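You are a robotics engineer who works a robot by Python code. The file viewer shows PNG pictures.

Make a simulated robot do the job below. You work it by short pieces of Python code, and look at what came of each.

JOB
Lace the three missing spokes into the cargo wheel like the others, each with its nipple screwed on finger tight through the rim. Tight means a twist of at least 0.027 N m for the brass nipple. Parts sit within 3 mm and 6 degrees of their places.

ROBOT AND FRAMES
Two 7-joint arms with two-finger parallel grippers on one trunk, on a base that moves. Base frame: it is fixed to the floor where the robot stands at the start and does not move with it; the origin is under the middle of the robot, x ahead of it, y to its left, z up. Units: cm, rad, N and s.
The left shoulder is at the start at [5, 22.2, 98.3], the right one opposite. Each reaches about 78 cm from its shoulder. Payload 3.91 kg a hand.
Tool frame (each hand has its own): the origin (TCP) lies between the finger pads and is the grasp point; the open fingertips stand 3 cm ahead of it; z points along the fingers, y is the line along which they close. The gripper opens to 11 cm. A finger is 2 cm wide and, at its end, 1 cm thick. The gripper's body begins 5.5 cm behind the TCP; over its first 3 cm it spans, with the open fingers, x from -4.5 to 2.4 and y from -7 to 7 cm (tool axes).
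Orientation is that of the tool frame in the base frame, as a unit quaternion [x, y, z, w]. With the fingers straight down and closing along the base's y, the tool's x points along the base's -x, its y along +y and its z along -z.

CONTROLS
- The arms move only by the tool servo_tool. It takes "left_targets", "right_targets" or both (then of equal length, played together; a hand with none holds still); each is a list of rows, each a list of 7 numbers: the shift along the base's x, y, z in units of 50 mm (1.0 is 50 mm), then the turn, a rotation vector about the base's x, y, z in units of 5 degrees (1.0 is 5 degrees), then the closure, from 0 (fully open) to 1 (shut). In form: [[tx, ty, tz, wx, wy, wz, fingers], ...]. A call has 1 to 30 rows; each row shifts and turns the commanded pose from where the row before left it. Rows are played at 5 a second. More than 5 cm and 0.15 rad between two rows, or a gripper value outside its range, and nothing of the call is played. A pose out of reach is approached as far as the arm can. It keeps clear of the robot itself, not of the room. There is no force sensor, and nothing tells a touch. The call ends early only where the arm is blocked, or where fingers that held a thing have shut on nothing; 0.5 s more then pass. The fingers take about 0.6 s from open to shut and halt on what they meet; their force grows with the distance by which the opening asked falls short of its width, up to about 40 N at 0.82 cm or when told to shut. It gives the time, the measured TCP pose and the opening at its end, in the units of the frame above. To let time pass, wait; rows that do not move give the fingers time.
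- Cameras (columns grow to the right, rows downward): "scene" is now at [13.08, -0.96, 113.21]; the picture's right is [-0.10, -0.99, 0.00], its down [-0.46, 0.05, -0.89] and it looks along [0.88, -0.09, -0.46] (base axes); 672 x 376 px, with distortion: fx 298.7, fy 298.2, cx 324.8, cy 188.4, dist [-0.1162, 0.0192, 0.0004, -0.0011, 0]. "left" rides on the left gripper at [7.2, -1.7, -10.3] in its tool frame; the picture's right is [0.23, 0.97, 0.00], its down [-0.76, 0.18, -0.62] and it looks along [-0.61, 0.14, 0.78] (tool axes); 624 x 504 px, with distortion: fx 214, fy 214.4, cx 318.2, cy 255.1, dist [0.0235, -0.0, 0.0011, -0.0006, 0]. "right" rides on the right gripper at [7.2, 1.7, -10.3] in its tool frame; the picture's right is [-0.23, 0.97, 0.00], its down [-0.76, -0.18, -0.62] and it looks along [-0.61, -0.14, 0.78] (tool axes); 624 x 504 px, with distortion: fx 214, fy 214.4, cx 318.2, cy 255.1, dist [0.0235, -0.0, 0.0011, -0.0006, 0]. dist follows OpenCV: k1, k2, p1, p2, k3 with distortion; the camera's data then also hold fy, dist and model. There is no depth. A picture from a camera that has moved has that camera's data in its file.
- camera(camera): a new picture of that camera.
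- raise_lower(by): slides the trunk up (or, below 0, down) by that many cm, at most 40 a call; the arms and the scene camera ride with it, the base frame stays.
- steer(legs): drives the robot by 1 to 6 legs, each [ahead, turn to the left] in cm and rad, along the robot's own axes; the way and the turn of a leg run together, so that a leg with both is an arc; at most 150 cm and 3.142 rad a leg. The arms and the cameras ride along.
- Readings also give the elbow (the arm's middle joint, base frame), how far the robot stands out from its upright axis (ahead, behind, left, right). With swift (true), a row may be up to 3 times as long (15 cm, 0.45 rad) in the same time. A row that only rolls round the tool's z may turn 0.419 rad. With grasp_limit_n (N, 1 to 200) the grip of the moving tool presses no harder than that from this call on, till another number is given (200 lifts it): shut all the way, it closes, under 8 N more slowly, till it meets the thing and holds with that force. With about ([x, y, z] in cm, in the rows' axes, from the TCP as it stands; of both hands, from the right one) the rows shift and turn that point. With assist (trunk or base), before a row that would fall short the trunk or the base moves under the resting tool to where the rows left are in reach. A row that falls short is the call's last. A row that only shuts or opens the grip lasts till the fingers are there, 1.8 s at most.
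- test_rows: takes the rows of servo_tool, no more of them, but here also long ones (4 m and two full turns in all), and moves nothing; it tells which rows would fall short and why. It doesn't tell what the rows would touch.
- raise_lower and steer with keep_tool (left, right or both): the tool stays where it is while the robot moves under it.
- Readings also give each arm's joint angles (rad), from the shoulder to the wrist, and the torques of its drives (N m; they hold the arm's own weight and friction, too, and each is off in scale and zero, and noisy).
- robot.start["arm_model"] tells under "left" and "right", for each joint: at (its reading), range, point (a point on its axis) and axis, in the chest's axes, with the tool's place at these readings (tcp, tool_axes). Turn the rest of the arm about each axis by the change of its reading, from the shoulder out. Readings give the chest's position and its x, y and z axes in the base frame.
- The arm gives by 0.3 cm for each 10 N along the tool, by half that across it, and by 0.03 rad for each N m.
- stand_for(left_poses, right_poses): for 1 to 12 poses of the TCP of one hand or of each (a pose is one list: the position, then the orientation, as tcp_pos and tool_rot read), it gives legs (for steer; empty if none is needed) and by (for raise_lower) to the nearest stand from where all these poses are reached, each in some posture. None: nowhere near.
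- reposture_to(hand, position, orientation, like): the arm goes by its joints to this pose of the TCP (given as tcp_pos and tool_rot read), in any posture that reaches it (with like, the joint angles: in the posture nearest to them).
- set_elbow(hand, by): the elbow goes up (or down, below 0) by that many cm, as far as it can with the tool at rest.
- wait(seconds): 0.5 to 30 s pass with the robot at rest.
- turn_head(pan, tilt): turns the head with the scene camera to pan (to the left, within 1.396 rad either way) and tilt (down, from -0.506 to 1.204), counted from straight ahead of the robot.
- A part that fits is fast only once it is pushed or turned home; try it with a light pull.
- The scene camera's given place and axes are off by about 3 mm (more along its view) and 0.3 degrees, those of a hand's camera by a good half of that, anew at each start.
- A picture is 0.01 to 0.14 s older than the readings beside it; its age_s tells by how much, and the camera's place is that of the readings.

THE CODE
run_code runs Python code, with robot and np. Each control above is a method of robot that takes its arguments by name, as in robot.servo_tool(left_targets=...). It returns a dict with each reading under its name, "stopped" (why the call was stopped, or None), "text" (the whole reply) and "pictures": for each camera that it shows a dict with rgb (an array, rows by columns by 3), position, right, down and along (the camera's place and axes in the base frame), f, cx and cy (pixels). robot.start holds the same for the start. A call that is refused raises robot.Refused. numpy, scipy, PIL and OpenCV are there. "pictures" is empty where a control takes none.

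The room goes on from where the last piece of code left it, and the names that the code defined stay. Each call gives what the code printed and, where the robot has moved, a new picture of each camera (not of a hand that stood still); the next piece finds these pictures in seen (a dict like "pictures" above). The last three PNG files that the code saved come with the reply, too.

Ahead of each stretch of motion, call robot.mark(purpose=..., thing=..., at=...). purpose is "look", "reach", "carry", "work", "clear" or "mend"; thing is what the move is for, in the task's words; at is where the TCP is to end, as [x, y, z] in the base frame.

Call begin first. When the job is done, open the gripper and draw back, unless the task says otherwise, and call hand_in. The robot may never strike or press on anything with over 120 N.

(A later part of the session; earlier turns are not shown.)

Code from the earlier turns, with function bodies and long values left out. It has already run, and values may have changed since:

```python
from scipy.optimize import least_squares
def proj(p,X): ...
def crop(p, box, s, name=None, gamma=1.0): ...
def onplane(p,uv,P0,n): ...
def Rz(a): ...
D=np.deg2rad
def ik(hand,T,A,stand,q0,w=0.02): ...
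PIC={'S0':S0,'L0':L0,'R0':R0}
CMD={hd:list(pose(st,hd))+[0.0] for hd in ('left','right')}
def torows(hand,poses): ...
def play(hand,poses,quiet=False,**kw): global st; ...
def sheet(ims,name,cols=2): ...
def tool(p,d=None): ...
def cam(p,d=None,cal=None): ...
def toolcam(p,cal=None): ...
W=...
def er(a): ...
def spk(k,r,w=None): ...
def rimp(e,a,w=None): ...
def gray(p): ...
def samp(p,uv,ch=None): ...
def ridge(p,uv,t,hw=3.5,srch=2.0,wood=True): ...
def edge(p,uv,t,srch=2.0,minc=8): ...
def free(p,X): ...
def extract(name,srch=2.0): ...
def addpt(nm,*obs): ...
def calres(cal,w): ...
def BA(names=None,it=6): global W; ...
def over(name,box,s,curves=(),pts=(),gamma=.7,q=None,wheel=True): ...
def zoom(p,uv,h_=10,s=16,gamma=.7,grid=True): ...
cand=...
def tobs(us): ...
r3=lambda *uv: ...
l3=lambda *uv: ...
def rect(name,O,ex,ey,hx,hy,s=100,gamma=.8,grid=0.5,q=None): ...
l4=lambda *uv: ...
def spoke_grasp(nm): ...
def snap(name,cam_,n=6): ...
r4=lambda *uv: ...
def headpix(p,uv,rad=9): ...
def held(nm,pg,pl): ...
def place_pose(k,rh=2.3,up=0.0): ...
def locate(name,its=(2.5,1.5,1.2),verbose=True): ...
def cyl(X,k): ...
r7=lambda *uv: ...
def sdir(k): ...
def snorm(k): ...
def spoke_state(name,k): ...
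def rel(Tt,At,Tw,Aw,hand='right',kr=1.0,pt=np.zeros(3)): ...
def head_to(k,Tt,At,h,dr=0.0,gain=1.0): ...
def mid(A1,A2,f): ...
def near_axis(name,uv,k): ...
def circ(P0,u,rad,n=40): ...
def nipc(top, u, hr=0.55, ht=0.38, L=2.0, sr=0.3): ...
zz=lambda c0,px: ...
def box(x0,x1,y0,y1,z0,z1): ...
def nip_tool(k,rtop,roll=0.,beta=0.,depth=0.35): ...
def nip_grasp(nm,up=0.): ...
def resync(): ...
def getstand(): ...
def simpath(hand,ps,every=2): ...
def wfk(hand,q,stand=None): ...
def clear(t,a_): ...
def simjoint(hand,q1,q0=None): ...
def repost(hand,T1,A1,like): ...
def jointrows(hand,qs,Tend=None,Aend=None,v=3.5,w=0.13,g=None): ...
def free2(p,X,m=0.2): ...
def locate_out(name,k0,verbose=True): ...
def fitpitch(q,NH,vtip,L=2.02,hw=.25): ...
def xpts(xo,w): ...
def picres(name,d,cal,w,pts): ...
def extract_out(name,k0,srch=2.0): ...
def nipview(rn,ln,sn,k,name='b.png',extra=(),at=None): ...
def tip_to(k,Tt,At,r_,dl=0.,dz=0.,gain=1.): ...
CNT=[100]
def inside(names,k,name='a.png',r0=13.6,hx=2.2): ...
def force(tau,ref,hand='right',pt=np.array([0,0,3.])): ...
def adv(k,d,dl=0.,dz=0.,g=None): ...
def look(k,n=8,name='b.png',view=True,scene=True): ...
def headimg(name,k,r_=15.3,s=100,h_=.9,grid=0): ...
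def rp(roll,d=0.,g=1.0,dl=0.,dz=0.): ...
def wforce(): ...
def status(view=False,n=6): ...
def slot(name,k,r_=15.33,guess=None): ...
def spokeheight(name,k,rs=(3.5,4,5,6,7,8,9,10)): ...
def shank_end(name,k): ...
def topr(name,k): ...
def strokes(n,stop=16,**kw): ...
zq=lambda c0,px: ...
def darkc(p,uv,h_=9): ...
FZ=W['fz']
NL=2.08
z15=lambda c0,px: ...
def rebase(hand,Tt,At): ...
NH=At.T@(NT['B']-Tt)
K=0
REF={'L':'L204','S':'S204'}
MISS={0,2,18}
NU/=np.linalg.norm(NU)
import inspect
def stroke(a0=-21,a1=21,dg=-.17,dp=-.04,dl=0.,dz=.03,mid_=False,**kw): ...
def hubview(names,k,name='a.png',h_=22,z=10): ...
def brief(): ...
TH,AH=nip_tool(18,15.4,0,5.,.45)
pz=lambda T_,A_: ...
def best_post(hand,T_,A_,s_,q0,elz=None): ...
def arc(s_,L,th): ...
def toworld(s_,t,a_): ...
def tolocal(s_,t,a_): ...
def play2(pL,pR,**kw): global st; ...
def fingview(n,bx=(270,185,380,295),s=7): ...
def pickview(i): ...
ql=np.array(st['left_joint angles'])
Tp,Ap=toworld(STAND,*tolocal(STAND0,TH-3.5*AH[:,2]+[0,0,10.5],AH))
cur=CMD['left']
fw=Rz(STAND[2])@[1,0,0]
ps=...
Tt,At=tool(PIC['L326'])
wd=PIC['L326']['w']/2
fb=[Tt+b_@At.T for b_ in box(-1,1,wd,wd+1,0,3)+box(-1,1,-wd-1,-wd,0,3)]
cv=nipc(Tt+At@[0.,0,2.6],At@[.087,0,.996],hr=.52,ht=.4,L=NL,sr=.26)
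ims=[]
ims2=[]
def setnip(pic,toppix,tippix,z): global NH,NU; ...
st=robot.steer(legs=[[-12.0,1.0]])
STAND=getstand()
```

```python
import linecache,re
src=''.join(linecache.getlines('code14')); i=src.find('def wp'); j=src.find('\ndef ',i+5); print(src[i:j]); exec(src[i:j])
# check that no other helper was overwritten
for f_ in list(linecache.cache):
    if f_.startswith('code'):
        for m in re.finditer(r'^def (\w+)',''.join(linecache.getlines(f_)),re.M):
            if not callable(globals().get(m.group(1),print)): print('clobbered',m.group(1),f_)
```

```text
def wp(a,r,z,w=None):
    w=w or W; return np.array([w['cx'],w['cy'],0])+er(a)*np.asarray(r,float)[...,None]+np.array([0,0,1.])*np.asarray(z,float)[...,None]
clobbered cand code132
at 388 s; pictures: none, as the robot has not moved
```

```python
for c_,n in (('scene','S327'),('right','R327'),('left','L327')): snap(n,c_,8); locate(n,(4,2.5,1.5,1.2))
K=18; cur=CMD['left']; ql=np.array(st['left_joint angles'])
Tp,Ap=nip_tool(K,18.6,0,5.,.55); print(Tp,cyl(Tp+Ap@(NH+NL*NU),K))
def cand(dy,back=1.5,up=2.,n=22):
    out=[]
    for f in np.arange(1,n+1)/n:
        s=f-0.6*np.sin(2*np.pi*f)/(2*np.pi); b_=np.sin(np.pi*s); so=min(1,s/.93)
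        out.append((cur[0]+(Tp-cur[0])*s+(er(142)*back+[0,0,up])*np.sin(np.pi*s**1.6),Rz(D(dy)*np.sin(np.pi*so))@mid(cur[1],Ap,so),1.0))
    return out
for dy in (-30,-20,-15,-10,-5,0,5,10,20):
    q=ql.copy(); L_=0; mn=9; mx=0
    for t,a_,g in cand(dy,n=60):
        q2,e,el=ik('left',t,a_,STAND,q); L_+=np.linalg.norm(q2-q); mx=max(mx,np.abs(q2-q).max()); q=q2; mn=min(mn,abs(q[5]))
    print(dy,q.round(2),el.round(0),'len %.2f'%L_,'min|q6| %.2f'%mn,'max step %.2f'%mx,round(e,2))
```

```text
S327 40 107 d [-0.113  0.001 -0.057] [ 0.032 -0.005  0.017] rms 1.3
R327 97 81 d [-0.065 -0.07   0.024] [-0.071 -0.024  0.009] rms 0.71
L327 36 50 d [-0.045 -0.123  0.03 ] [0.083 0.037 0.013] rms 1.14
[52.487 19.153 92.482] [16.557 -0.026  0.033]
-30 [ 0.26  0.91 -0.53  1.86 -0.24  0.12 -1.99] [12. 45. 92.] len 4.89 min|q6| 0.11 max step 0.15 0.0
-20 [ 0.22  0.85 -0.45  1.86 -0.7   0.15 -1.57] [12. 44. 91.] len 4.94 min|q6| 0.08 max step 0.18 0.0
-15 [ 0.17  0.78 -0.35  1.86 -1.07  0.22 -1.26] [11. 42. 89.] len 5.09 min|q6| 0.03 max step 0.22 0.0
-10 [ 0.33  0.97 -0.64  1.86 -2.75 -0.13  0.57] [13. 46. 94.] len 4.94 min|q6| 0.01 max step 0.22 0.0
-5 [ 0.32  0.96 -0.62  1.86 -2.84 -0.12  0.65] [13. 46. 94.] len 5.26 min|q6| 0.01 max step 0.22 0.0
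0 [ 0.32  0.96 -0.62  1.86 -2.84 -0.12  0.65] [13. 46. 94.] len 5.44 min|q6| 0.02 max step 0.33 0.0
5 [ 0.32  0.96 -0.62  1.86 -2.84 -0.12  0.65] [13. 46. 94.] len 5.59 min|q6| 0.00 max step 0.35 0.0
10 [ 0.32  0.96 -0.62  1.86 -2.84 -0.12  0.65] [13. 46. 94.] len 5.75 min|q6| 0.02 max step 0.40 0.0
20 [ 0.32  0.96 -0.62  1.86 -2.84 -0.12  0.65] [13. 46. 94.] len 6.21 min|q6| 0.00 max step 0.54 0.0
at 388 s; pictures: none, as the robot has not moved
```

```python
ps=cand(-20)
r=robot.test_rows(left_targets=torows('left',ps)); print({k:v for k,v in r.items() if k!='pictures'})
def probe(ps):
    o=[]
    for sg in (1,-1):
        r=robot.test_rows(left_targets=torows('left',ps+[(ps[-1][0],ps[-1][1]@Rz(D(sg*a_)),1.0) for a_ in (60,120,160,200,240,300)])); o.append(r['text'])
    return o
for dy in (-30,-20,-10,0,15): print(dy,probe(cand(dy)))
q=ql.copy()
for t,a_,g in cand(-10,n=30):
    q,e,el=ik('left',t,a_,STAND,q); print(t.round(1),q.round(2),el.round(0),clear(t,a_),cyl(t+4.5*a_[:,2],K).round(1))
```

```text
{'stopped': None, 'text': 'every row is in reach', 'every row is in reach': ''}
-30 ['left hand would fall short: row 24, 25, 26, 27, 28 (row 24: joint 7 at its end (1 is at the shoulder); short by 0.0 cm and 0.105 rad; another posture of the arm reaches the last pose; with assist the robot looks for a place from which the rows are in reach)', 'every row is in reach']
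-20 ['left hand would fall short: row 24, 25, 26, 27, 28 (row 24: joint 7 at its end (1 is at the shoulder); short by 0.1 cm and 0.105 rad; another posture of the arm reaches the last pose; with assist the robot looks for a place from which the rows are in reach)', 'every row is in reach']
-10 ['left hand would fall short: row 27, 28 (row 27: joint 5, 7 at its end (1 is at the shoulder); short by 0.2 cm and 0.489 rad; another posture of the arm reaches the last pose; with assist the robot looks for a place from which the rows are in reach)', 'left hand would fall short: row 26, 27 (row 26: joint 7 at its end (1 is at the shoulder); short by 0.1 cm and 0.157 rad; another posture of the arm reaches the last pose; with assist the robot looks for a place from which the rows are in reach)']
0 ['left hand would fall short: row 27, 28 (row 27: joint 5, 7 at its end (1 is at the shoulder); short by 0.2 cm and 0.489 rad; another posture of the arm reaches the last pose; with assist the robot looks for a place from which the rows are in reach)', 'left hand would fall short: row 26, 27 (row 26: joint 7 at its end (1 is at the shoulder); short by 0.1 cm and 0.244 rad; another posture of the arm reaches the last pose; with assist the robot looks for a place from which the rows are in reach)']
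15 ['left hand would fall short: row 27, 28 (row 27: joint 5, 7 at its end (1 is at the shoulder); short by 0.1 cm and 0.489 rad; another posture of the arm reaches the last pose; with assist the robot looks for a place from which the rows are in reach)', 'left hand would fall short: row 26, 27 (row 26: joint 7 at its end (1 is at the shoulder); short by 0.0 cm and 0.244 rad; another posture of the arm reaches the last pose; with assist the robot looks for a place from which the rows are in reach)']
[ 55.   28.8 105.6] [ 2.1   0.59 -2.12  1.01 -1.04  1.66  0.52] [ 28.  37. 122.] (np.float64(11.8), np.float64(15.5)) [25.2 -8.9  9.5]
[ 55.   28.7 105.4] [ 2.11  0.61 -2.11  1.06 -1.05  1.63  0.52] [ 28.  37. 122.] (np.float64(11.6), np.float64(15.3)) [25.  -8.8  9.3]
[ 54.9  28.5 105.3] [ 2.12  0.63 -2.11  1.1  -1.06  1.59  0.52] [ 28.  38. 122.] (np.float64(11.4), np.float64(15.1)) [24.8 -8.7  9.1]
[ 54.8  28.4 105. ] [ 2.13  0.66 -2.11  1.16 -1.08  1.55  0.52] [ 27.  39. 122.] (np.float64(11.1), np.float64(14.9)) [24.6 -8.6  8.8]
[ 54.8  28.2 104.8] [ 2.13  0.69 -2.1   1.21 -1.09  1.51  0.52] [ 27.  39. 122.] (np.float64(10.8), np.float64(14.7)) [24.4 -8.5  8.6]
[ 54.7  27.9 104.5] [ 2.14  0.72 -2.1   1.28 -1.12  1.45  0.52] [ 26.  40. 122.] (np.float64(10.5), np.float64(14.4)) [24.2 -8.3  8.3]
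[ 54.5  27.7 104.2] [ 2.15  0.77 -2.09  1.34 -1.14  1.39  0.51] [ 25.  41. 122.] (np.float64(10.2), np.float64(14.2)) [23.9 -8.1  8. ]
[ 54.4  27.4 103.9] [ 2.16  0.81 -2.08  1.42 -1.17  1.32  0.5 ] [ 24.  42. 122.] (np.float64(9.9), np.float64(13.9)) [23.6 -7.8  7.6]
[ 54.2  27.1 103.5] [ 2.16  0.86 -2.07  1.49 -1.21  1.25  0.49] [ 23.  43. 121.] (np.float64(9.5), np.float64(13.6)) [23.2 -7.5  7.3]
[ 54.   26.8 103.1] [ 2.16  0.92 -2.07  1.57 -1.24  1.17  0.47] [ 22.  44. 120.] (np.float64(9.0), np.float64(13.3)) [22.9 -7.2  7. ]
[ 53.8  26.4 102.7] [ 2.15  0.98 -2.06  1.64 -1.28  1.08  0.45] [ 21.  46. 119.] (np.float64(8.4), np.float64(13.1)) [22.5 -6.8  6.7]
[ 53.5  26.1 102.3] [ 2.14  1.04 -2.06  1.72 -1.33  0.98  0.42] [ 20.  47. 118.] (np.float64(7.9), np.float64(12.9)) [22.1 -6.3  6.4]
[ 53.3  25.7 101.8] [ 2.12  1.1  -2.05  1.78 -1.37  0.87  0.39] [ 19.  48. 117.] (np.float64(7.4), np.float64(12.7)) [21.7 -5.8  6.1]
[ 53.   25.3 101.4] [ 2.09  1.15 -2.05  1.84 -1.41  0.76  0.36] [ 18.  48. 116.] (np.float64(6.8), np.float64(12.5)) [21.3 -5.3  5.9]
[ 52.7  24.8 100.9] [ 2.06  1.2  -2.06  1.9  -1.46  0.63  0.33] [ 17.  49. 115.] (np.float64(6.3), np.float64(12.3)) [20.9 -4.8  5.6]
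[ 52.5  24.4 100.3] [ 2.02  1.25 -2.07  1.94 -1.51  0.5   0.3 ] [ 16.  50. 114.] (np.float64(5.8), np.float64(11.9)) [20.6 -4.3  5.4]
[52.3 23.9 99.7] [ 1.98  1.28 -2.08  1.97 -1.58  0.36  0.29] [ 16.  50. 113.] (np.float64(5.3), np.float64(11.5)) [20.2 -3.7  5.1]
[52.2 23.4 99.1] [ 1.92  1.3  -2.09  1.99 -1.7   0.23  0.33] [ 15.  50. 113.] (np.float64(4.7), np.float64(11.1)) [19.8 -3.3  4.8]
[52.1 22.9 98.4] [ 1.74  1.32 -1.95  2.   -1.96  0.13  0.5 ] [ 15.  50. 111.] (np.float64(4.2), np.float64(10.2)) [19.4 -2.8  4.4]
[52.  22.5 97.7] [ 1.32  1.33 -1.56  2.   -2.27  0.09  0.68] [ 15.  50. 108.] (np.float64(3.6), np.float64(9.0)) [19.1 -2.4  3.9]
[52.  22.  96.9] [ 0.91  1.29 -1.16  1.99 -2.45  0.06  0.73] [ 14.  50. 105.] (np.float64(3.1), np.float64(7.8)) [18.7 -2.   3.5]
[52.1 21.5 96.2] [ 0.64  1.23 -0.9   1.98 -2.53  0.03  0.69] [ 14.  49. 102.] (np.float64(2.6), np.float64(6.8)) [18.3 -1.6  3. ]
[52.1 21.1 95.6] [ 0.5   1.16 -0.77  1.95 -2.58 -0.01  0.64] [13. 49. 99.] (np.float64(2.2), np.float64(5.8)) [18.  -1.3  2.6]
[52.2 20.7 94.9] [ 0.42  1.1  -0.7   1.93 -2.61 -0.06  0.59] [13. 48. 98.] (np.float64(1.9), np.float64(4.9)) [17.7 -1.   2.2]
[52.2 20.3 94.4] [ 0.37  1.05 -0.66  1.9  -2.63 -0.1   0.55] [13. 47. 96.] (np.float64(1.6), np.float64(4.0)) [17.5 -0.8  1.8]
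[52.3 20.  93.9] [ 0.35  1.02 -0.65  1.88 -2.65 -0.13  0.52] [13. 47. 95.] (np.float64(1.4), np.float64(3.3)) [17.2 -0.6  1.4]
[52.3 19.8 93.5] [ 0.34  1.01 -0.65  1.88 -2.66 -0.13  0.51] [13. 46. 95.] (np.float64(1.1), np.float64(2.9)) [17.  -0.4  0.9]
[52.4 19.6 93.1] [ 0.34  1.   -0.65  1.87 -2.66 -0.13  0.5 ] [13. 46. 95.] (np.float64(1.0), np.float64(2.5)) [16.9 -0.3  0.5]
[52.4 19.3 92.8] [ 0.34  0.98 -0.65  1.86 -2.67 -0.13  0.5 ] [13. 46. 94.] (np.float64(0.8), np.float64(2.2)) [16.7 -0.1  0.2]
[52.5 19.2 92.5] [ 0.34  0.97 -0.66  1.86 -2.67 -0.13  0.49] [13. 46. 94.] (np.float64(0.6), np.float64(1.9)) [16.5  0.  -0.2]
at 388 s; pictures: scene
```

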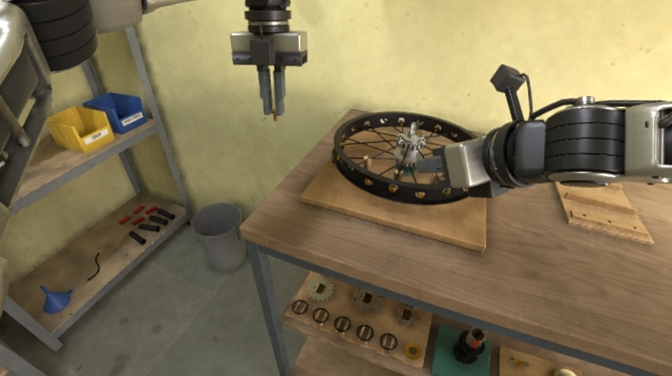

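```python
q=cam('S327')
for nm,uv,z in (('shelf far post',(187,222),0),('shelf near post',(57,348),0),('next shelf',(5,345),15),('table corner',(240,232),85.55)):
    print(nm,onplane(q,np.array(uv,float),np.array([0,0,z]),np.array([0,0,1.])).round(0))
for dy in (5,):
  q=ql.copy()
  for t,a_,g in cand(dy,n=28):
    q,e,el=ik('left',t,a_,STAND,q); print(t.round(1),q.round(2),el.round(0),clear(t,a_),cyl(t+4.5*a_[:,2],K).round(1))
def lim(ps,sg):
    lo,hi=0,330
    while hi-lo>4:
        m=(lo+hi)/2
        ok='every row' in robot.test_rows(left_targets=torows('left',ps+[(ps[-1][0],ps[-1][1]@Rz(D(sg*m*f)),1.0) for f in (.5,1)]))['text']
        lo,hi=(m,hi) if ok else (lo,m)
    return round(lo)
for dy in (-25,-15,-10,-5,0,5,10,20): ps=cand(dy,n=26); print(dy,lim(ps,1),lim(ps,-1),np.abs(np.array(torows('left',ps))[:,3:6]).max())
```

```text
shelf far post [102. 127.   0.]
shelf near post [ 16. 128.   0.]
next shelf [  6. 134.  15.]
table corner [42. 30. 86.]
[ 55.   28.8 105.6] [ 2.1   0.59 -2.12  1.02 -1.04  1.66  0.53] [ 28.  37. 122.] (np.float64(11.8), np.float64(15.5)) [25.1 -8.9  9.5]
[ 54.9  28.6 105.4] [ 2.11  0.61 -2.12  1.07 -1.05  1.62  0.55] [ 28.  37. 122.] (np.float64(11.6), np.float64(15.3)) [25.  -8.8  9.2]
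[ 54.9  28.5 105.2] [ 2.12  0.64 -2.11  1.12 -1.06  1.58  0.57] [ 27.  38. 123.] (np.float64(11.3), np.float64(15.1)) [24.8 -8.7  9. ]
[ 54.8  28.3 105. ] [ 2.13  0.67 -2.11  1.18 -1.08  1.53  0.58] [ 27.  39. 122.] (np.float64(11.1), np.float64(14.8)) [24.6 -8.6  8.7]
[ 54.7  28.1 104.7] [ 2.15  0.7  -2.11  1.24 -1.1   1.48  0.6 ] [ 26.  40. 122.] (np.float64(10.8), np.float64(14.6)) [24.3 -8.4  8.5]
[ 54.6  27.8 104.4] [ 2.16  0.74 -2.11  1.32 -1.13  1.42  0.63] [ 25.  41. 122.] (np.float64(10.4), np.float64(14.3)) [24.1 -8.3  8.1]
[ 54.5  27.6 104.1] [ 2.17  0.78 -2.11  1.4  -1.17  1.35  0.65] [ 25.  42. 122.] (np.float64(10.1), np.float64(14.0)) [23.8 -8.1  7.8]
[ 54.3  27.3 103.7] [ 2.18  0.83 -2.11  1.48 -1.22  1.27  0.68] [ 24.  43. 122.] (np.float64(9.7), np.float64(13.7)) [23.4 -7.9  7.4]
[ 54.1  26.9 103.3] [ 2.19  0.88 -2.11  1.58 -1.29  1.18  0.71] [ 23.  44. 121.] (np.float64(9.3), np.float64(13.4)) [23.1 -7.6  7.1]
[ 53.8  26.5 102.8] [ 2.2   0.93 -2.12  1.67 -1.37  1.09  0.75] [ 22.  45. 121.] (np.float64(8.8), np.float64(13.2)) [22.7 -7.3  6.8]
[ 53.6  26.1 102.4] [ 2.21  0.99 -2.13  1.77 -1.46  0.99  0.79] [ 21.  46. 120.] (np.float64(8.3), np.float64(12.9)) [22.3 -7.   6.5]
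[ 53.3  25.7 101.9] [ 2.2   1.05 -2.14  1.86 -1.58  0.89  0.84] [ 19.  47. 119.] (np.float64(7.7), np.float64(12.7)) [21.9 -6.6  6.2]
[ 53.   25.3 101.4] [ 2.18  1.11 -2.15  1.94 -1.72  0.79  0.89] [ 18.  48. 118.] (np.float64(7.2), np.float64(12.5)) [21.5 -6.1  5.9]
[ 52.7  24.8 100.9] [ 2.15  1.16 -2.15  2.01 -1.89  0.69  0.95] [ 18.  49. 117.] (np.float64(6.6), np.float64(12.3)) [21.1 -5.7  5.7]
[ 52.5  24.4 100.3] [ 2.09  1.21 -2.14  2.06 -2.09  0.59  1.03] [ 17.  49. 115.] (np.float64(6.1), np.float64(11.9)) [20.7 -5.1  5.4]
[52.3 23.9 99.6] [ 1.99  1.25 -2.11  2.09 -2.32  0.49  1.14] [ 16.  50. 114.] (np.float64(5.5), np.float64(11.5)) [20.3 -4.6  5.1]
[52.2 23.3 98.9] [ 1.85  1.29 -2.03  2.11 -2.59  0.41  1.28] [ 16.  50. 112.] (np.float64(4.8), np.float64(11.0)) [19.8 -4.   4.7]
[52.1 22.8 98.2] [ 1.54  1.32 -1.77  2.1  -2.84  0.34  1.38] [ 15.  50. 110.] (np.float64(4.2), np.float64(9.9)) [19.4 -3.4  4.3]
[52.  22.3 97.4] [ 0.88  1.29 -1.09  2.08 -2.84  0.29  1.17] [ 14.  50. 105.] (np.float64(3.6), np.float64(8.6)) [19.  -2.8  3.8]
[52.  21.8 96.6] [ 0.56  1.21 -0.78  2.05 -2.84  0.22  1.02] [ 13.  49. 101.] (np.float64(3.0), np.float64(7.4)) [18.6 -2.3  3.3]
[52.1 21.3 95.9] [ 0.42  1.13 -0.66  2.01 -2.84  0.13  0.9 ] [13. 48. 98.] (np.float64(2.4), np.float64(6.2)) [18.2 -1.8  2.8]
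[52.1 20.8 95.2] [ 0.36  1.08 -0.61  1.97 -2.84  0.04  0.81] [13. 48. 97.] (np.float64(2.0), np.float64(5.3)) [17.9 -1.3  2.3]
[52.2 20.5 94.6] [ 0.33  1.04 -0.6   1.92 -2.84 -0.05  0.75] [12. 47. 96.] (np.float64(1.7), np.float64(4.3)) [17.6 -1.   1.9]
[52.3 20.1 94. ] [ 0.32  1.01 -0.61  1.89 -2.84 -0.12  0.7 ] [13. 46. 95.] (np.float64(1.4), np.float64(3.4)) [17.3 -0.6  1.5]
[52.3 19.8 93.6] [ 0.32  0.99 -0.61  1.88 -2.84 -0.12  0.69] [13. 46. 95.] (np.float64(1.2), np.float64(3.0)) [17.1 -0.4  1. ]
[52.4 19.6 93.2] [ 0.32  0.98 -0.61  1.87 -2.84 -0.12  0.67] [13. 46. 94.] (np.float64(1.0), np.float64(2.6)) [16.9 -0.3  0.6]
[52.4 19.4 92.8] [ 0.32  0.97 -0.62  1.86 -2.84 -0.12  0.66] [13. 46. 94.] (np.float64(0.8), np.float64(2.2)) [16.7 -0.1  0.2]
[52.5 19.2 92.5] [ 0.32  0.96 -0.62  1.86 -2.84 -0.12  0.65] [13. 46. 94.] (np.float64(0.6), np.float64(1.9)) [16.5  0.  -0.2]
-25 116 327 1.0584808147300162
-15 116 327 1.1789884518737104
-10 214 191 1.2267760749735404
-5 214 191 1.265776211770674
0 214 191 1.295709356599753
5 214 191 1.3167382418262281
10 214 191 1.3278551509048047
20 214 191 1.3214823930530104
at 388 s; pictures: scene
```

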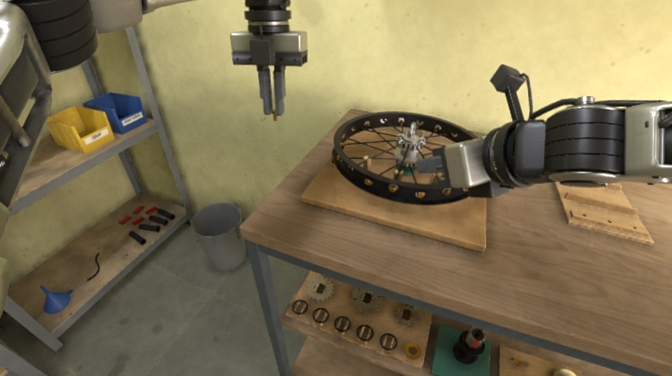

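```python
for dy in (-14,-13,-12,-11): 
    ps=cand(dy,n=26); ok='every row' in robot.test_rows(left_targets=torows('left',ps+[(ps[-1][0],ps[-1][1]@Rz(D(170*f)),1.0) for f in (.5,1)]))['text']; print(dy,ok)
    if ok: break
ps=cand(dy+.7,n=26); play('left',ps)
H='left'
def look(k,n=8,name='b.png',view=True,scene=True):
    CNT[0]+=1; i=CNT[0]
    snap('L%d'%i,'left',n); snap('R%d'%i,'right',n); snap('S%d'%i,'scene',n if scene else 1)
    for c_ in 'RS':
        PIC[c_+str(i)]['prior']=tool(PIC[REF[c_]]); PIC[c_+str(i)]['d']=np.zeros(6)
    locate('R%d'%i,(2.,1.5,1.2),False)
    out=locate_out('L%d'%i,k,verbose=view)
    if view: nipview('L%d'%i,'R%d'%i,'S%d'%i,k,name)
    return out
for fn in ('nipview','tip_to','adv','wforce','rp','stroke'):
    exec(inspect.getsource(globals()[fn]).replace("'right","'left").replace("force(st['left_joint torques'],TREF)","force(st['left_joint torques'],TREF,'left')"))
CNT[0]=327; REF={'R':'R327','S':'S327'}; print(MISS)
Tt,At=look(K)
```

```text
-14 True
stopped: None | t 393.4
left [52.65, 19.23, 92.61] [0.649, -0.224, 0.687, 0.238] w 0.97 
  q [1.367, 1.117, -1.977, 1.85, -1.553, -0.613, -0.255] 
  tau [8.63, 1.8, 5.38, 1.51, -0.15, -1.13, 0.03] elbow [19.86, 47.92, 106.8]
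  err [0.163 0.077 0.128] [0.015 0.125 0.044]
{0, 2, 18}
L328 15 20 77 d [-0.191 -0.127 -0.045] [-0.058 -0.015 -0.043] rms 1.04 sd [0.01  0.01  0.008]
top [18.595  0.072  0.199] tip [16.534  0.027  0.168] tool-cmd [-0.015 -0.056  0.139] [-0.039  0.042  0.008]
at 393 s; pictures: scene, left, b.png
```

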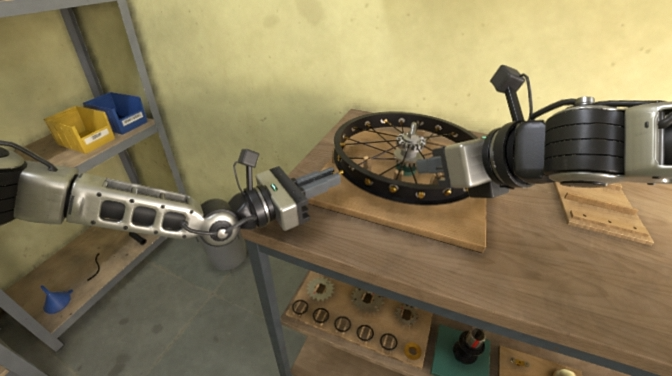

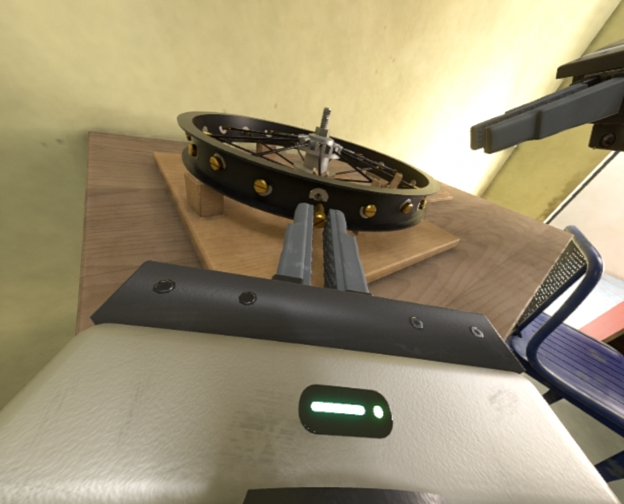

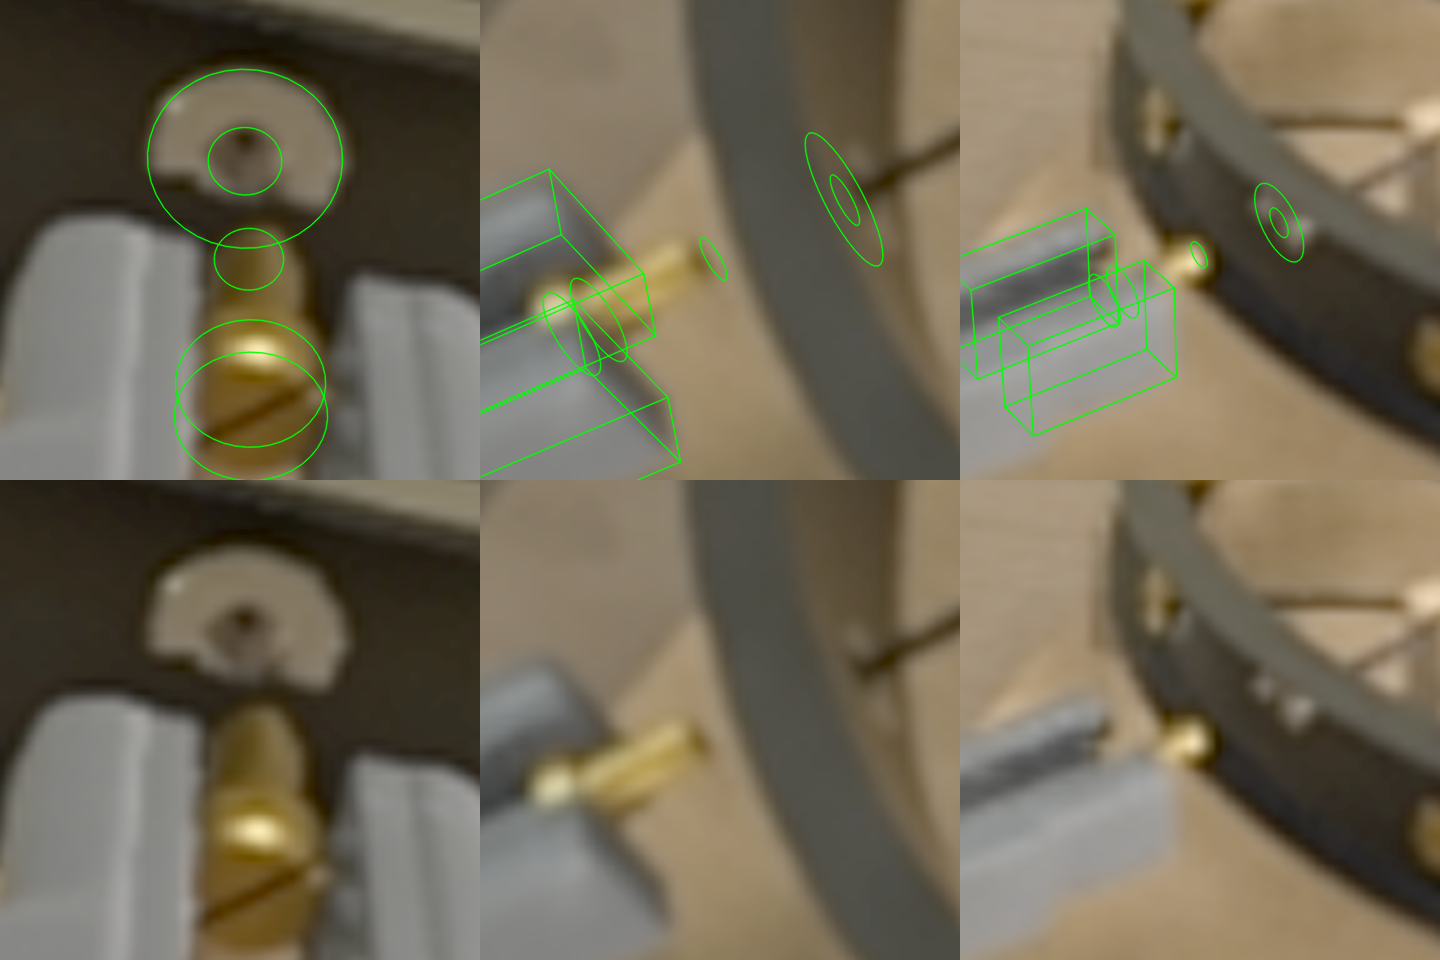

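```python
def siderect(n,k,r0,hx=2.2,s=150):
    v_=spk(k,r0)-cam(n)['position']; e=np.cross(sdir(k),v_); e/=np.linalg.norm(e); e*=np.sign(e[2]); print(n,'e: lat,up',round(e@er(W['ph']+18*k+90),2),round(e[2],2),'view·axis',round(v_@sdir(k)/np.linalg.norm(v_),2))
    return rect(n,spk(k,r0),sdir(k),e,hx,1.6,s,grid=.5,gamma=.7)
sheet([siderect('R328',K,17.5),siderect('S328',K,17.5)],'a.png',2)
print(cyl(Tt+At[:,2]*FZ,K))
```

```text
R328 e: lat,up -0.69 0.71 view·axis 0.37
S328 e: lat,up -0.67 0.73 view·axis -0.37
[18.045  0.053  0.088]
at 393 s; pictures: a.png
```

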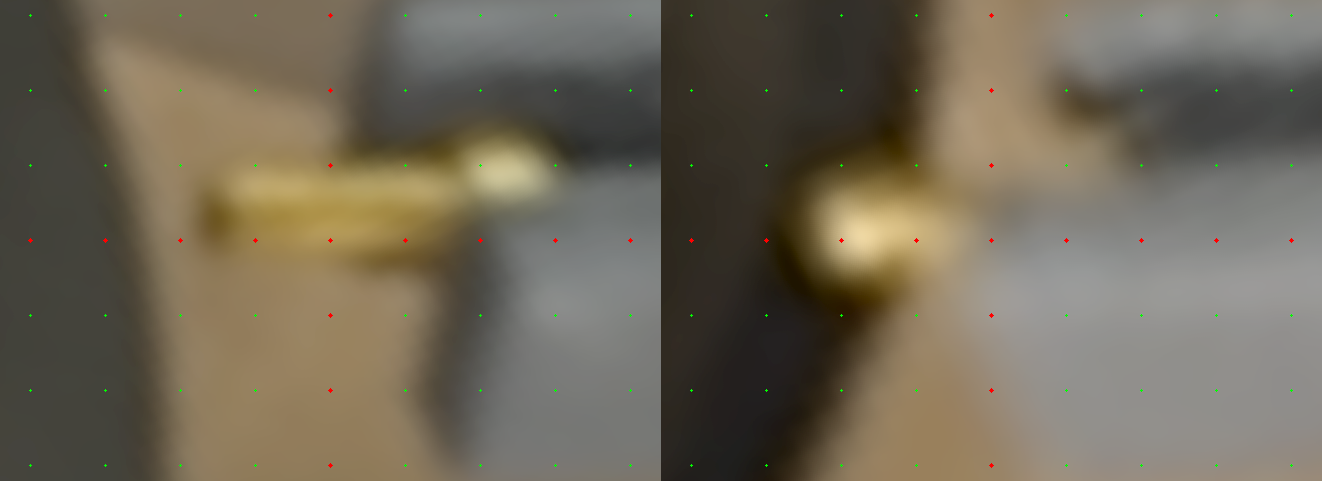

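```python
setnip('L326',(294+25.3-.5,192+30.8-.5),(294+25.9-.5,192+11.7-.5),2.25)
print(cyl(Tt+At@NH,K),cyl(Tt+At@(NH+NL*NU),K))
a1=tip_to(K,Tt,At,15.9,0,.03); a2=tip_to(K,Tt,At,15.08,0,.03)
play('left',[(a1[0],a1[1],1.0),(a2[0],a2[1],1.0)],quiet=True)
TREF=np.array(st['left_joint torques'])
Tt,At=look(K)
```

```text
NH [0.161 0.009 2.25 ] pitch,yaw [ 3.857 -1.138]
[18.771  0.062  0.313] [16.708  0.02   0.271]
L329 14 22 75 d [-0.079 -0.062 -0.011] [-0.023 -0.074 -0.034] rms 0.9 sd [0.01  0.009 0.007]
top [17.253  0.133  0.032] tip [15.19   0.09  -0.011] tool-cmd [-0.159 -0.061  0.084] [-0.043  0.094  0.039]
at 394 s; pictures: scene, left, b.png
```

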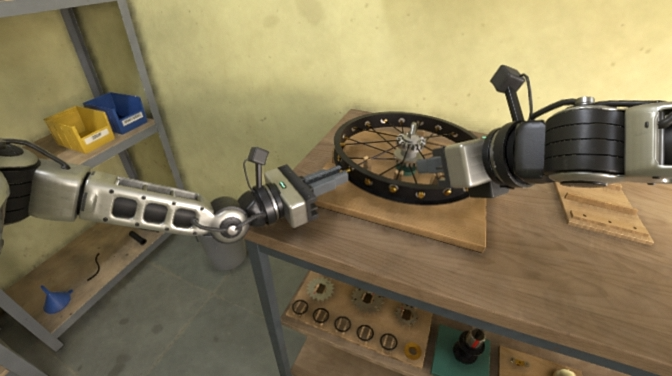

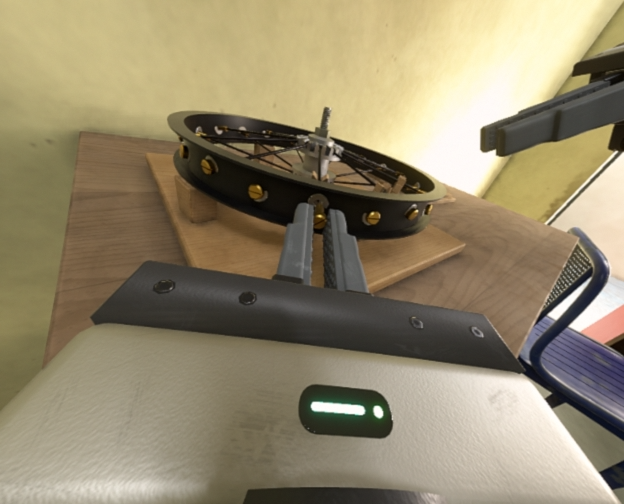

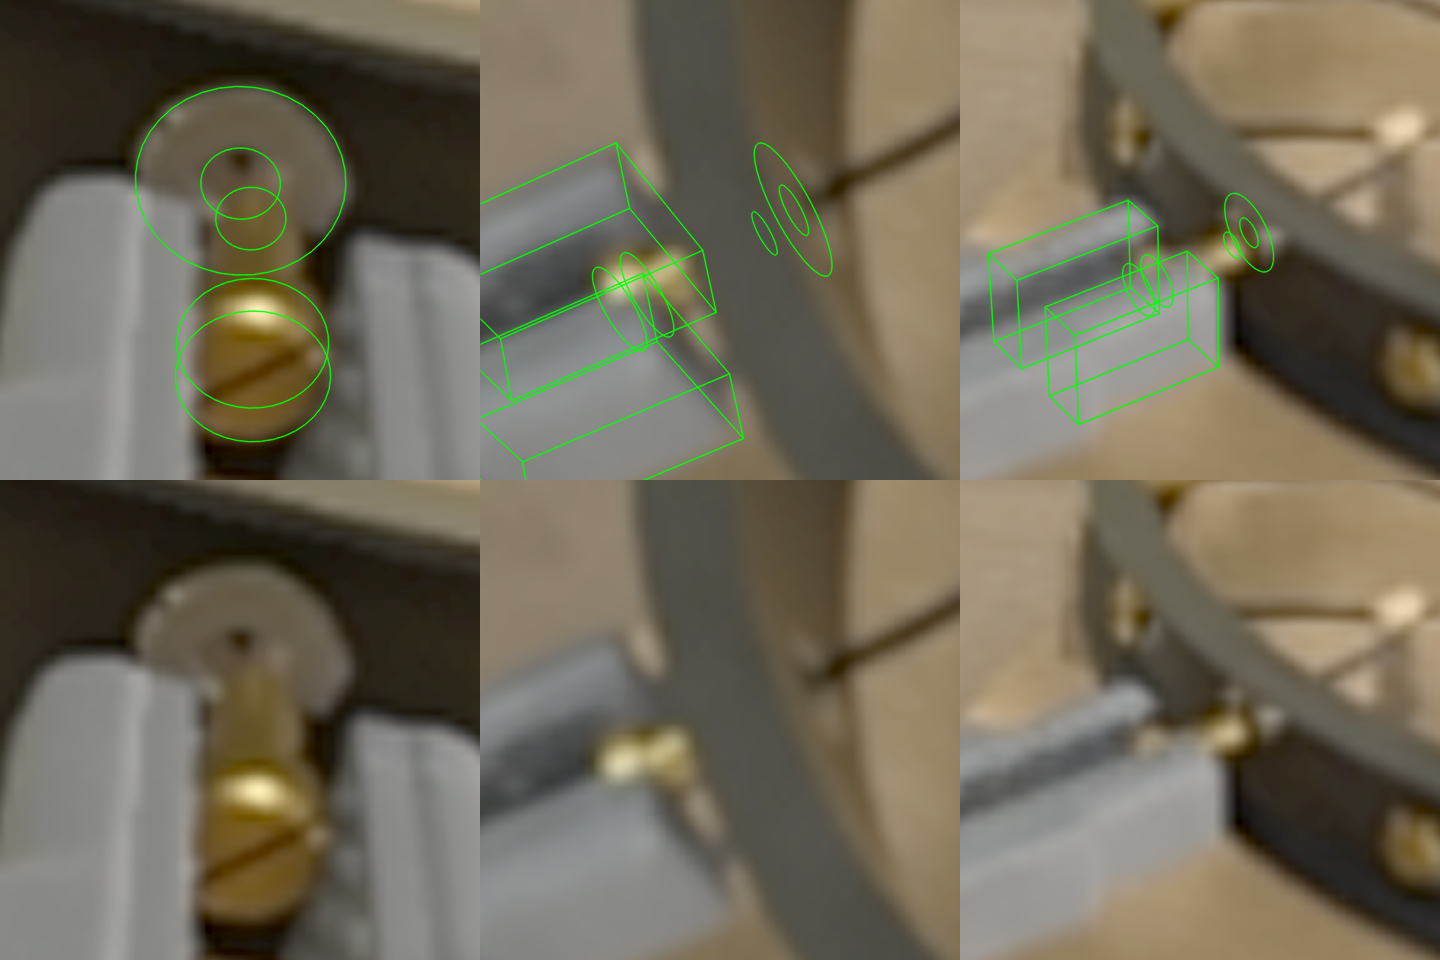

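```python
play('left',[adv(K,0.28,dl=-0.10,dz=0.03)],quiet=True)
TREF=(TREF+np.array(st['left_joint torques']))/2
Tt,At=look(K); print(wforce())
```

```text
L330 17 22 71 d [-0.144 -0.067  0.045] [-0.074 -0.023  0.011] rms 0.98 sd [0.009 0.009 0.007]
top [16.879 -0.036 -0.008] tip [14.816 -0.077 -0.05 ] tool-cmd [-0.038 -0.065  0.027] [-0.026  0.035 -0.003]
[-0.2  0.   0. ]
at 395 s; pictures: scene, left, b.png
```

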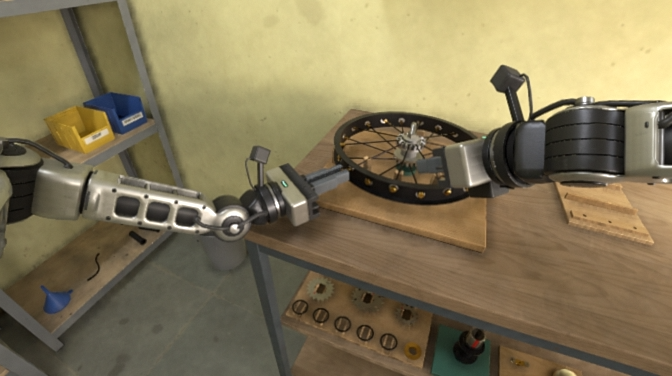

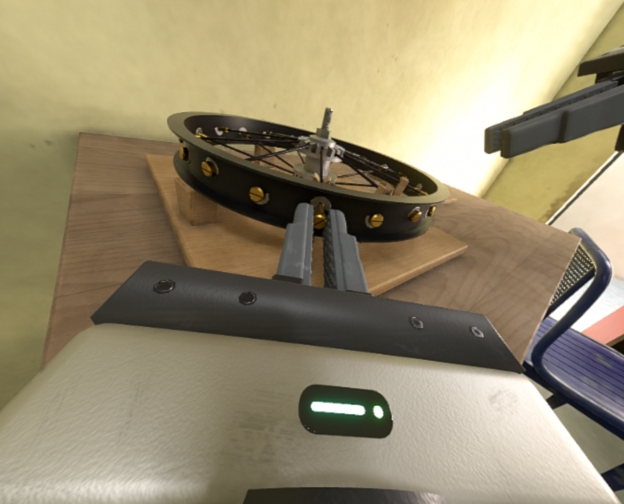

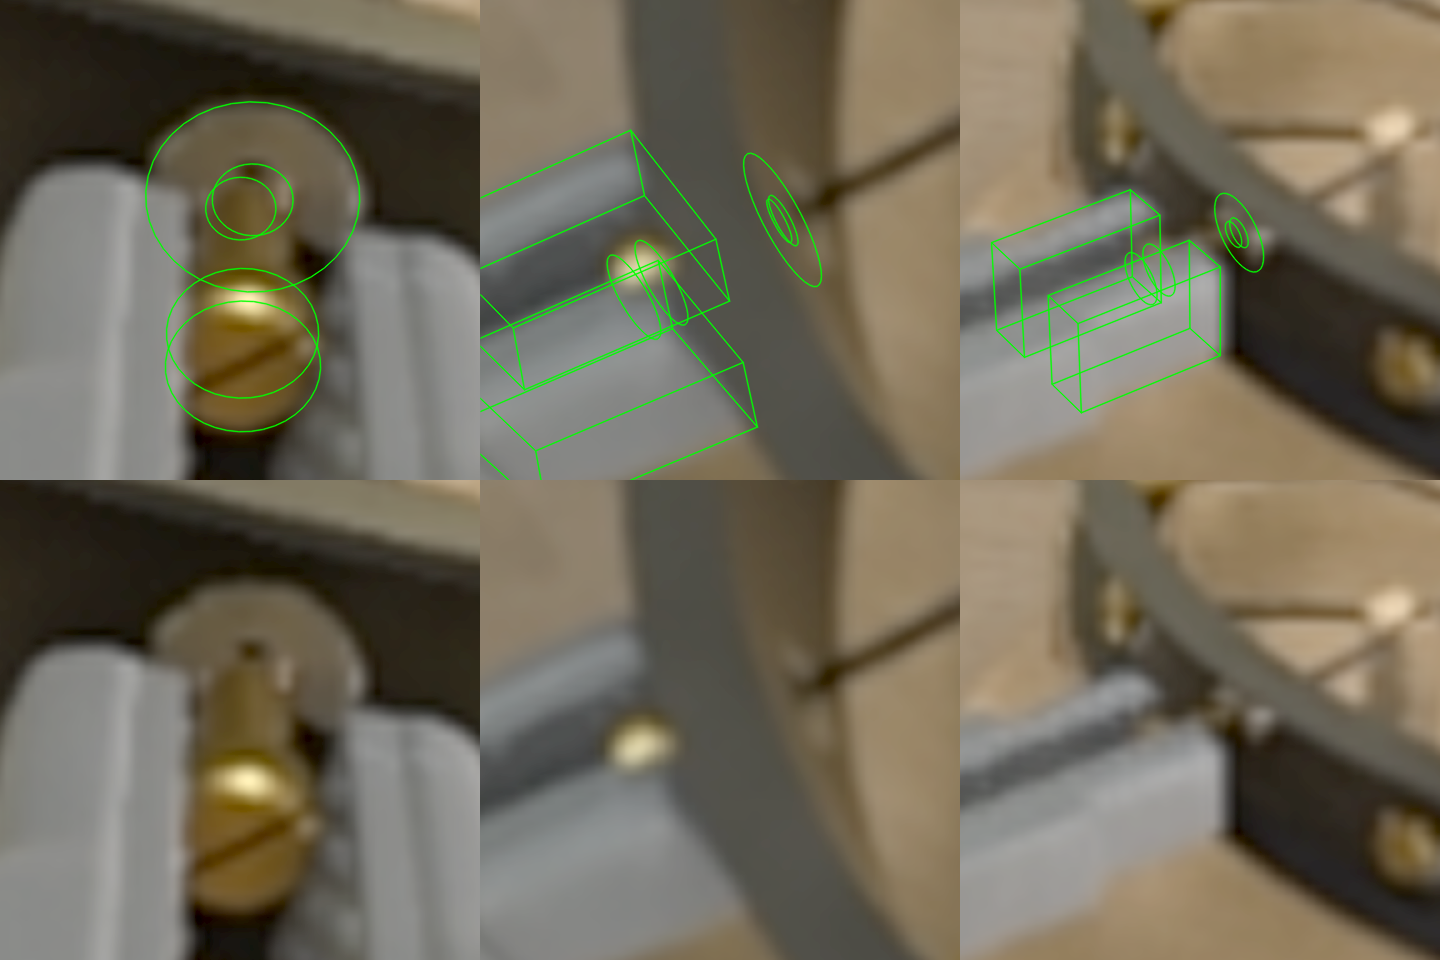

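```python
p1=adv(K,0.02,dl=0.02,dz=0.08); p2=(p1[0]-sdir(K)*0.2,p1[1],p1[2])
play('left',[p1,p2],quiet=True)
Tt,At=look(K); print(wforce(),st['left_grip_width'])
```

```text
L331 20 21 69 d [-0.124 -0.02  -0.074] [-0.055 -0.007  0.006] rms 0.97 sd [0.009 0.009 0.007]
top [16.706  0.064  0.111] tip [14.643  0.022  0.067] tool-cmd [-0.123 -0.1    0.062] [ 0.034  0.066 -0.003]
[0.9 0.2 0. ] 0.97
at 395 s; pictures: scene, b.png
```

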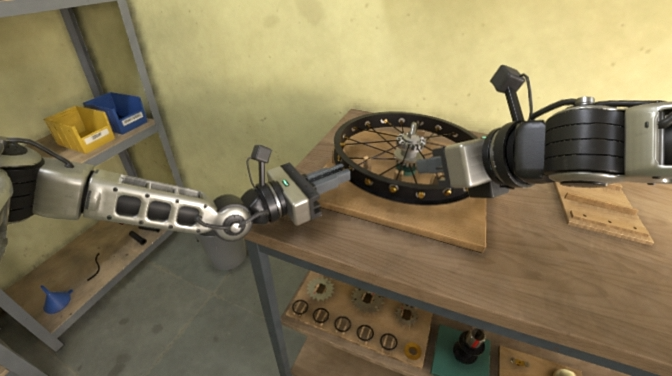

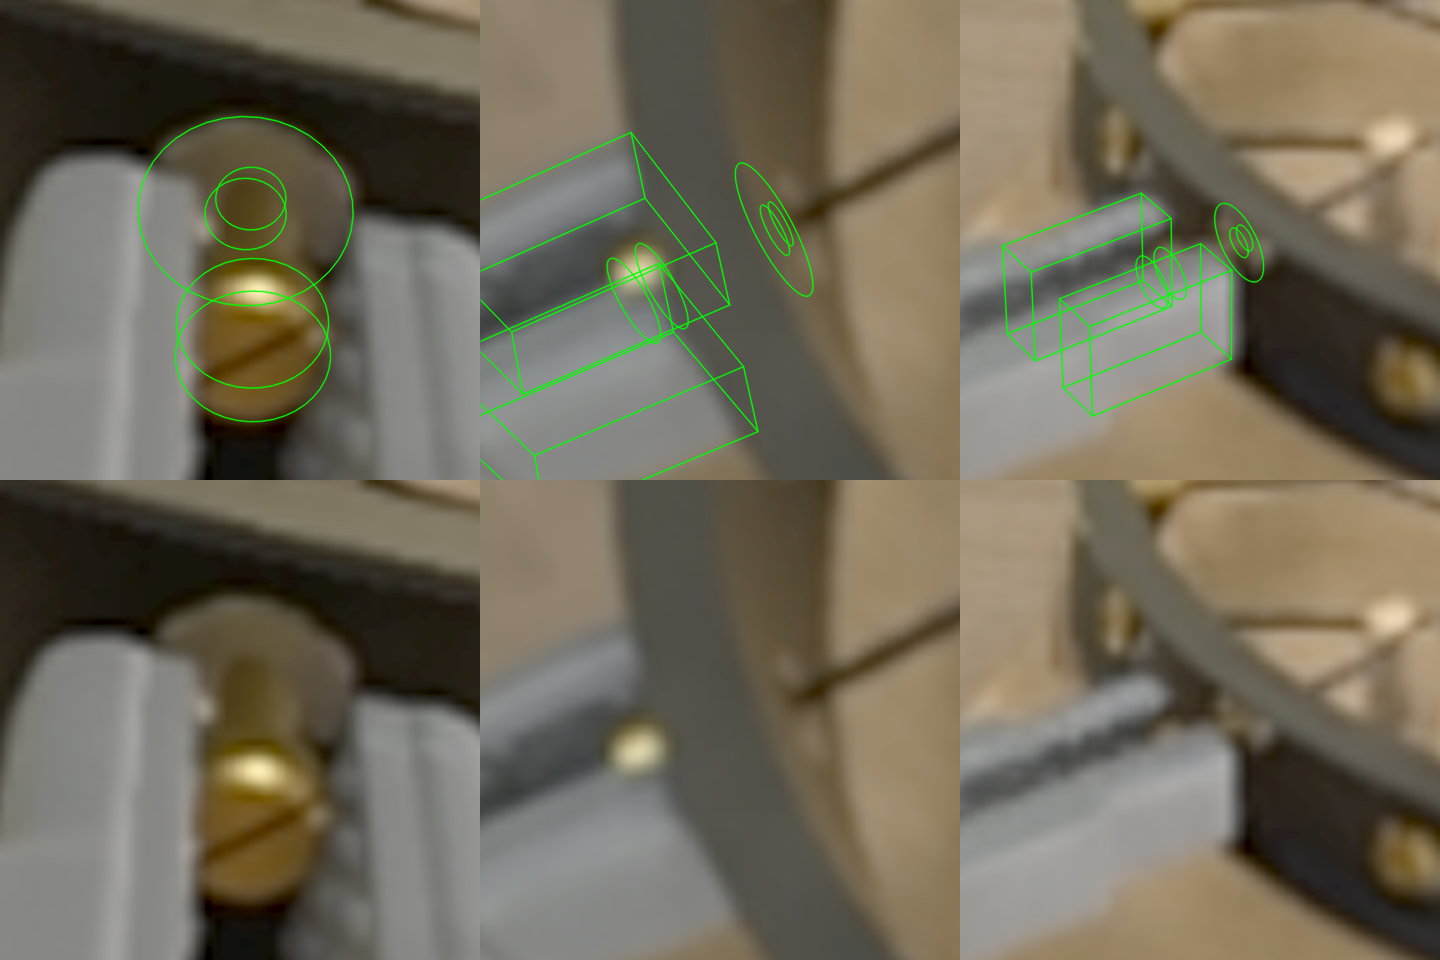

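```python
play('left',[adv(K,0.40,dl=-0.03,dz=-0.02)],quiet=True)
Tt,At=look(K); i=CNT[0]; print(wforce(),st['left_grip_width'],spokeheight('R%d'%i,K,(3.5,5,6,7,9,12,13)),spokeheight('R%d'%(i-1),K,(3.5,5,6,7,9,12,13)))
inside(['R%d'%(i-1),'R%d'%i],K)
```

```text
L332 22 19 64 d [-0.072 -0.105 -0.051] [-0.004 -0.018 -0.048] rms 0.95 sd [0.009 0.009 0.007]
top [16.364 -0.     0.104] tip [14.301 -0.04   0.059] tool-cmd [-0.144 -0.039  0.068] [-0.004  0.134 -0.046]
[ 2.  -0.5  0.7] 0.97 [None, 0.04, 0.02, None, 0.8, None, 0.0] [None, 0.04, 0.01, None, 0.79, None, -0.02]
at 396 s; pictures: scene, left, b.png, a.png
```

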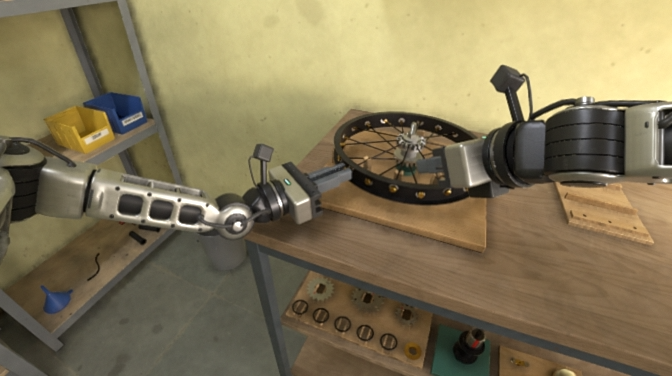

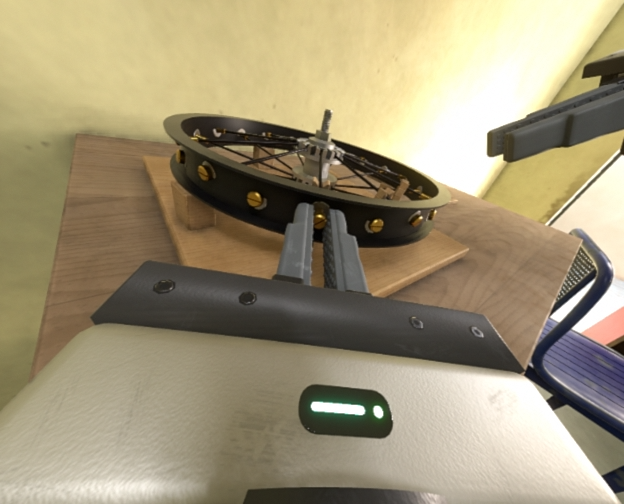

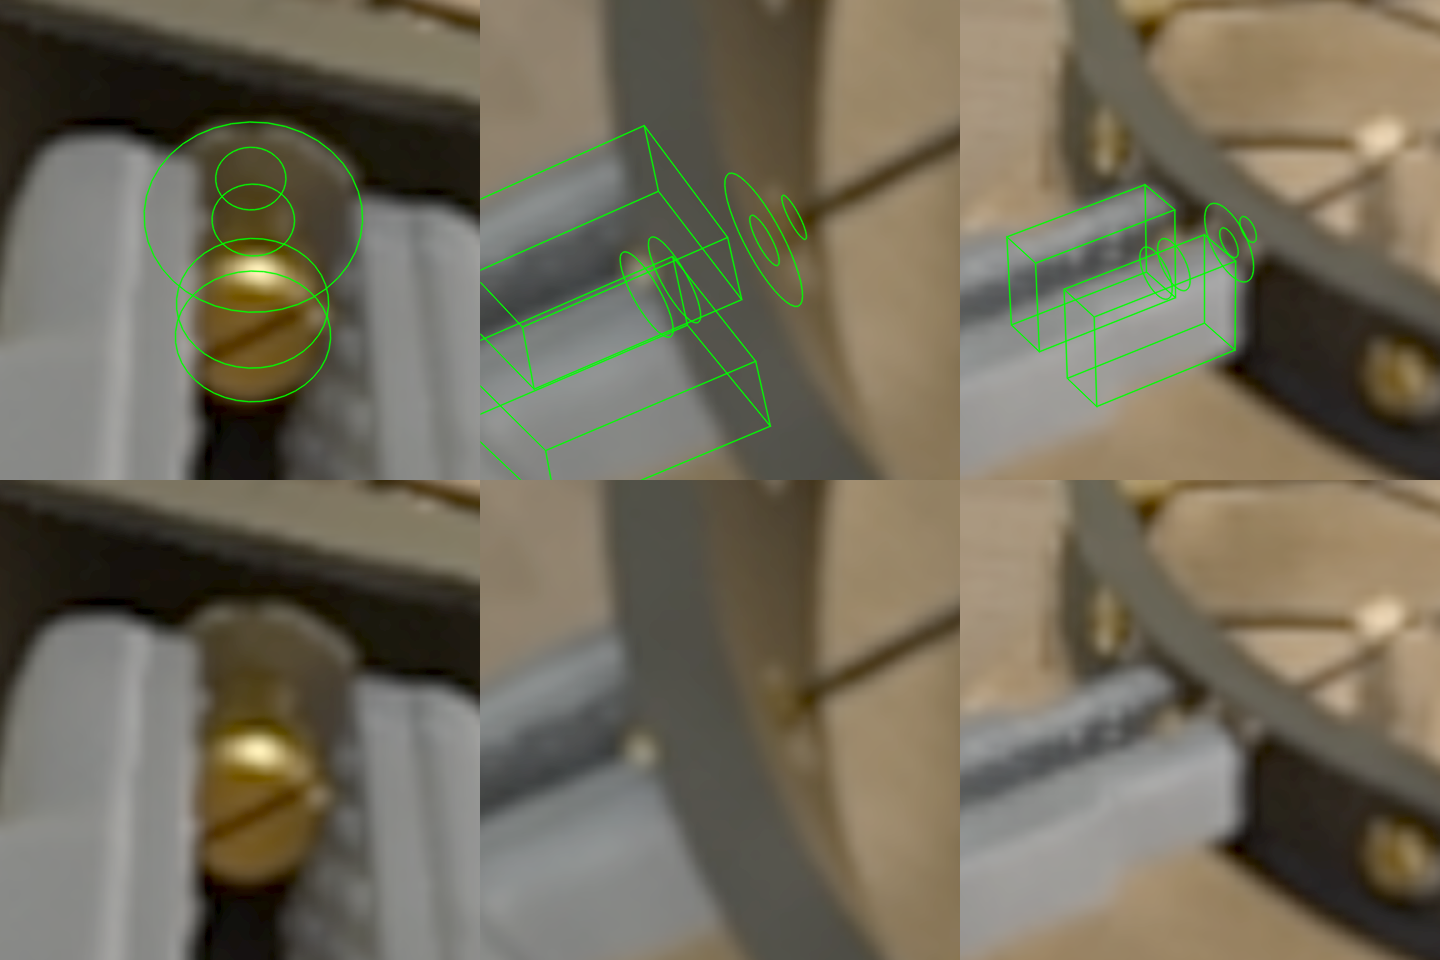

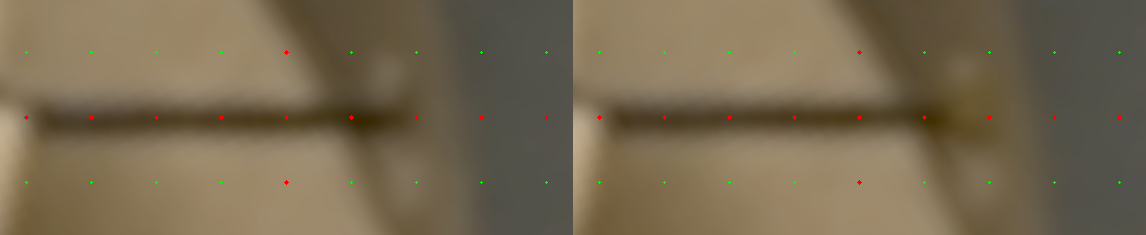

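```python
play('left',[adv(K,0.30,dl=0.01,dz=-0.015)],quiet=True)
Tt,At=look(K,view=False); i=CNT[0]; print(cyl(Tt+At@(NH+NL*NU),K),cyl(Tt+At[:,2]*FZ,K),wforce(),st['left_grip_width'],spokeheight('R%d'%i,K,(5,6,13)))
inside(['R%d'%(i-1),'R%d'%i],K); hubview(['R327','R%d'%i,'L%d'%i],K,'c.png')
```

```text
[13.996 -0.047  0.07 ] [15.334 -0.014 -0.113] [ 0.2  0.1 -0. ] 0.97 [0.04, 0.03, 0.03]
at 397 s; pictures: scene, a.png, c.png
```

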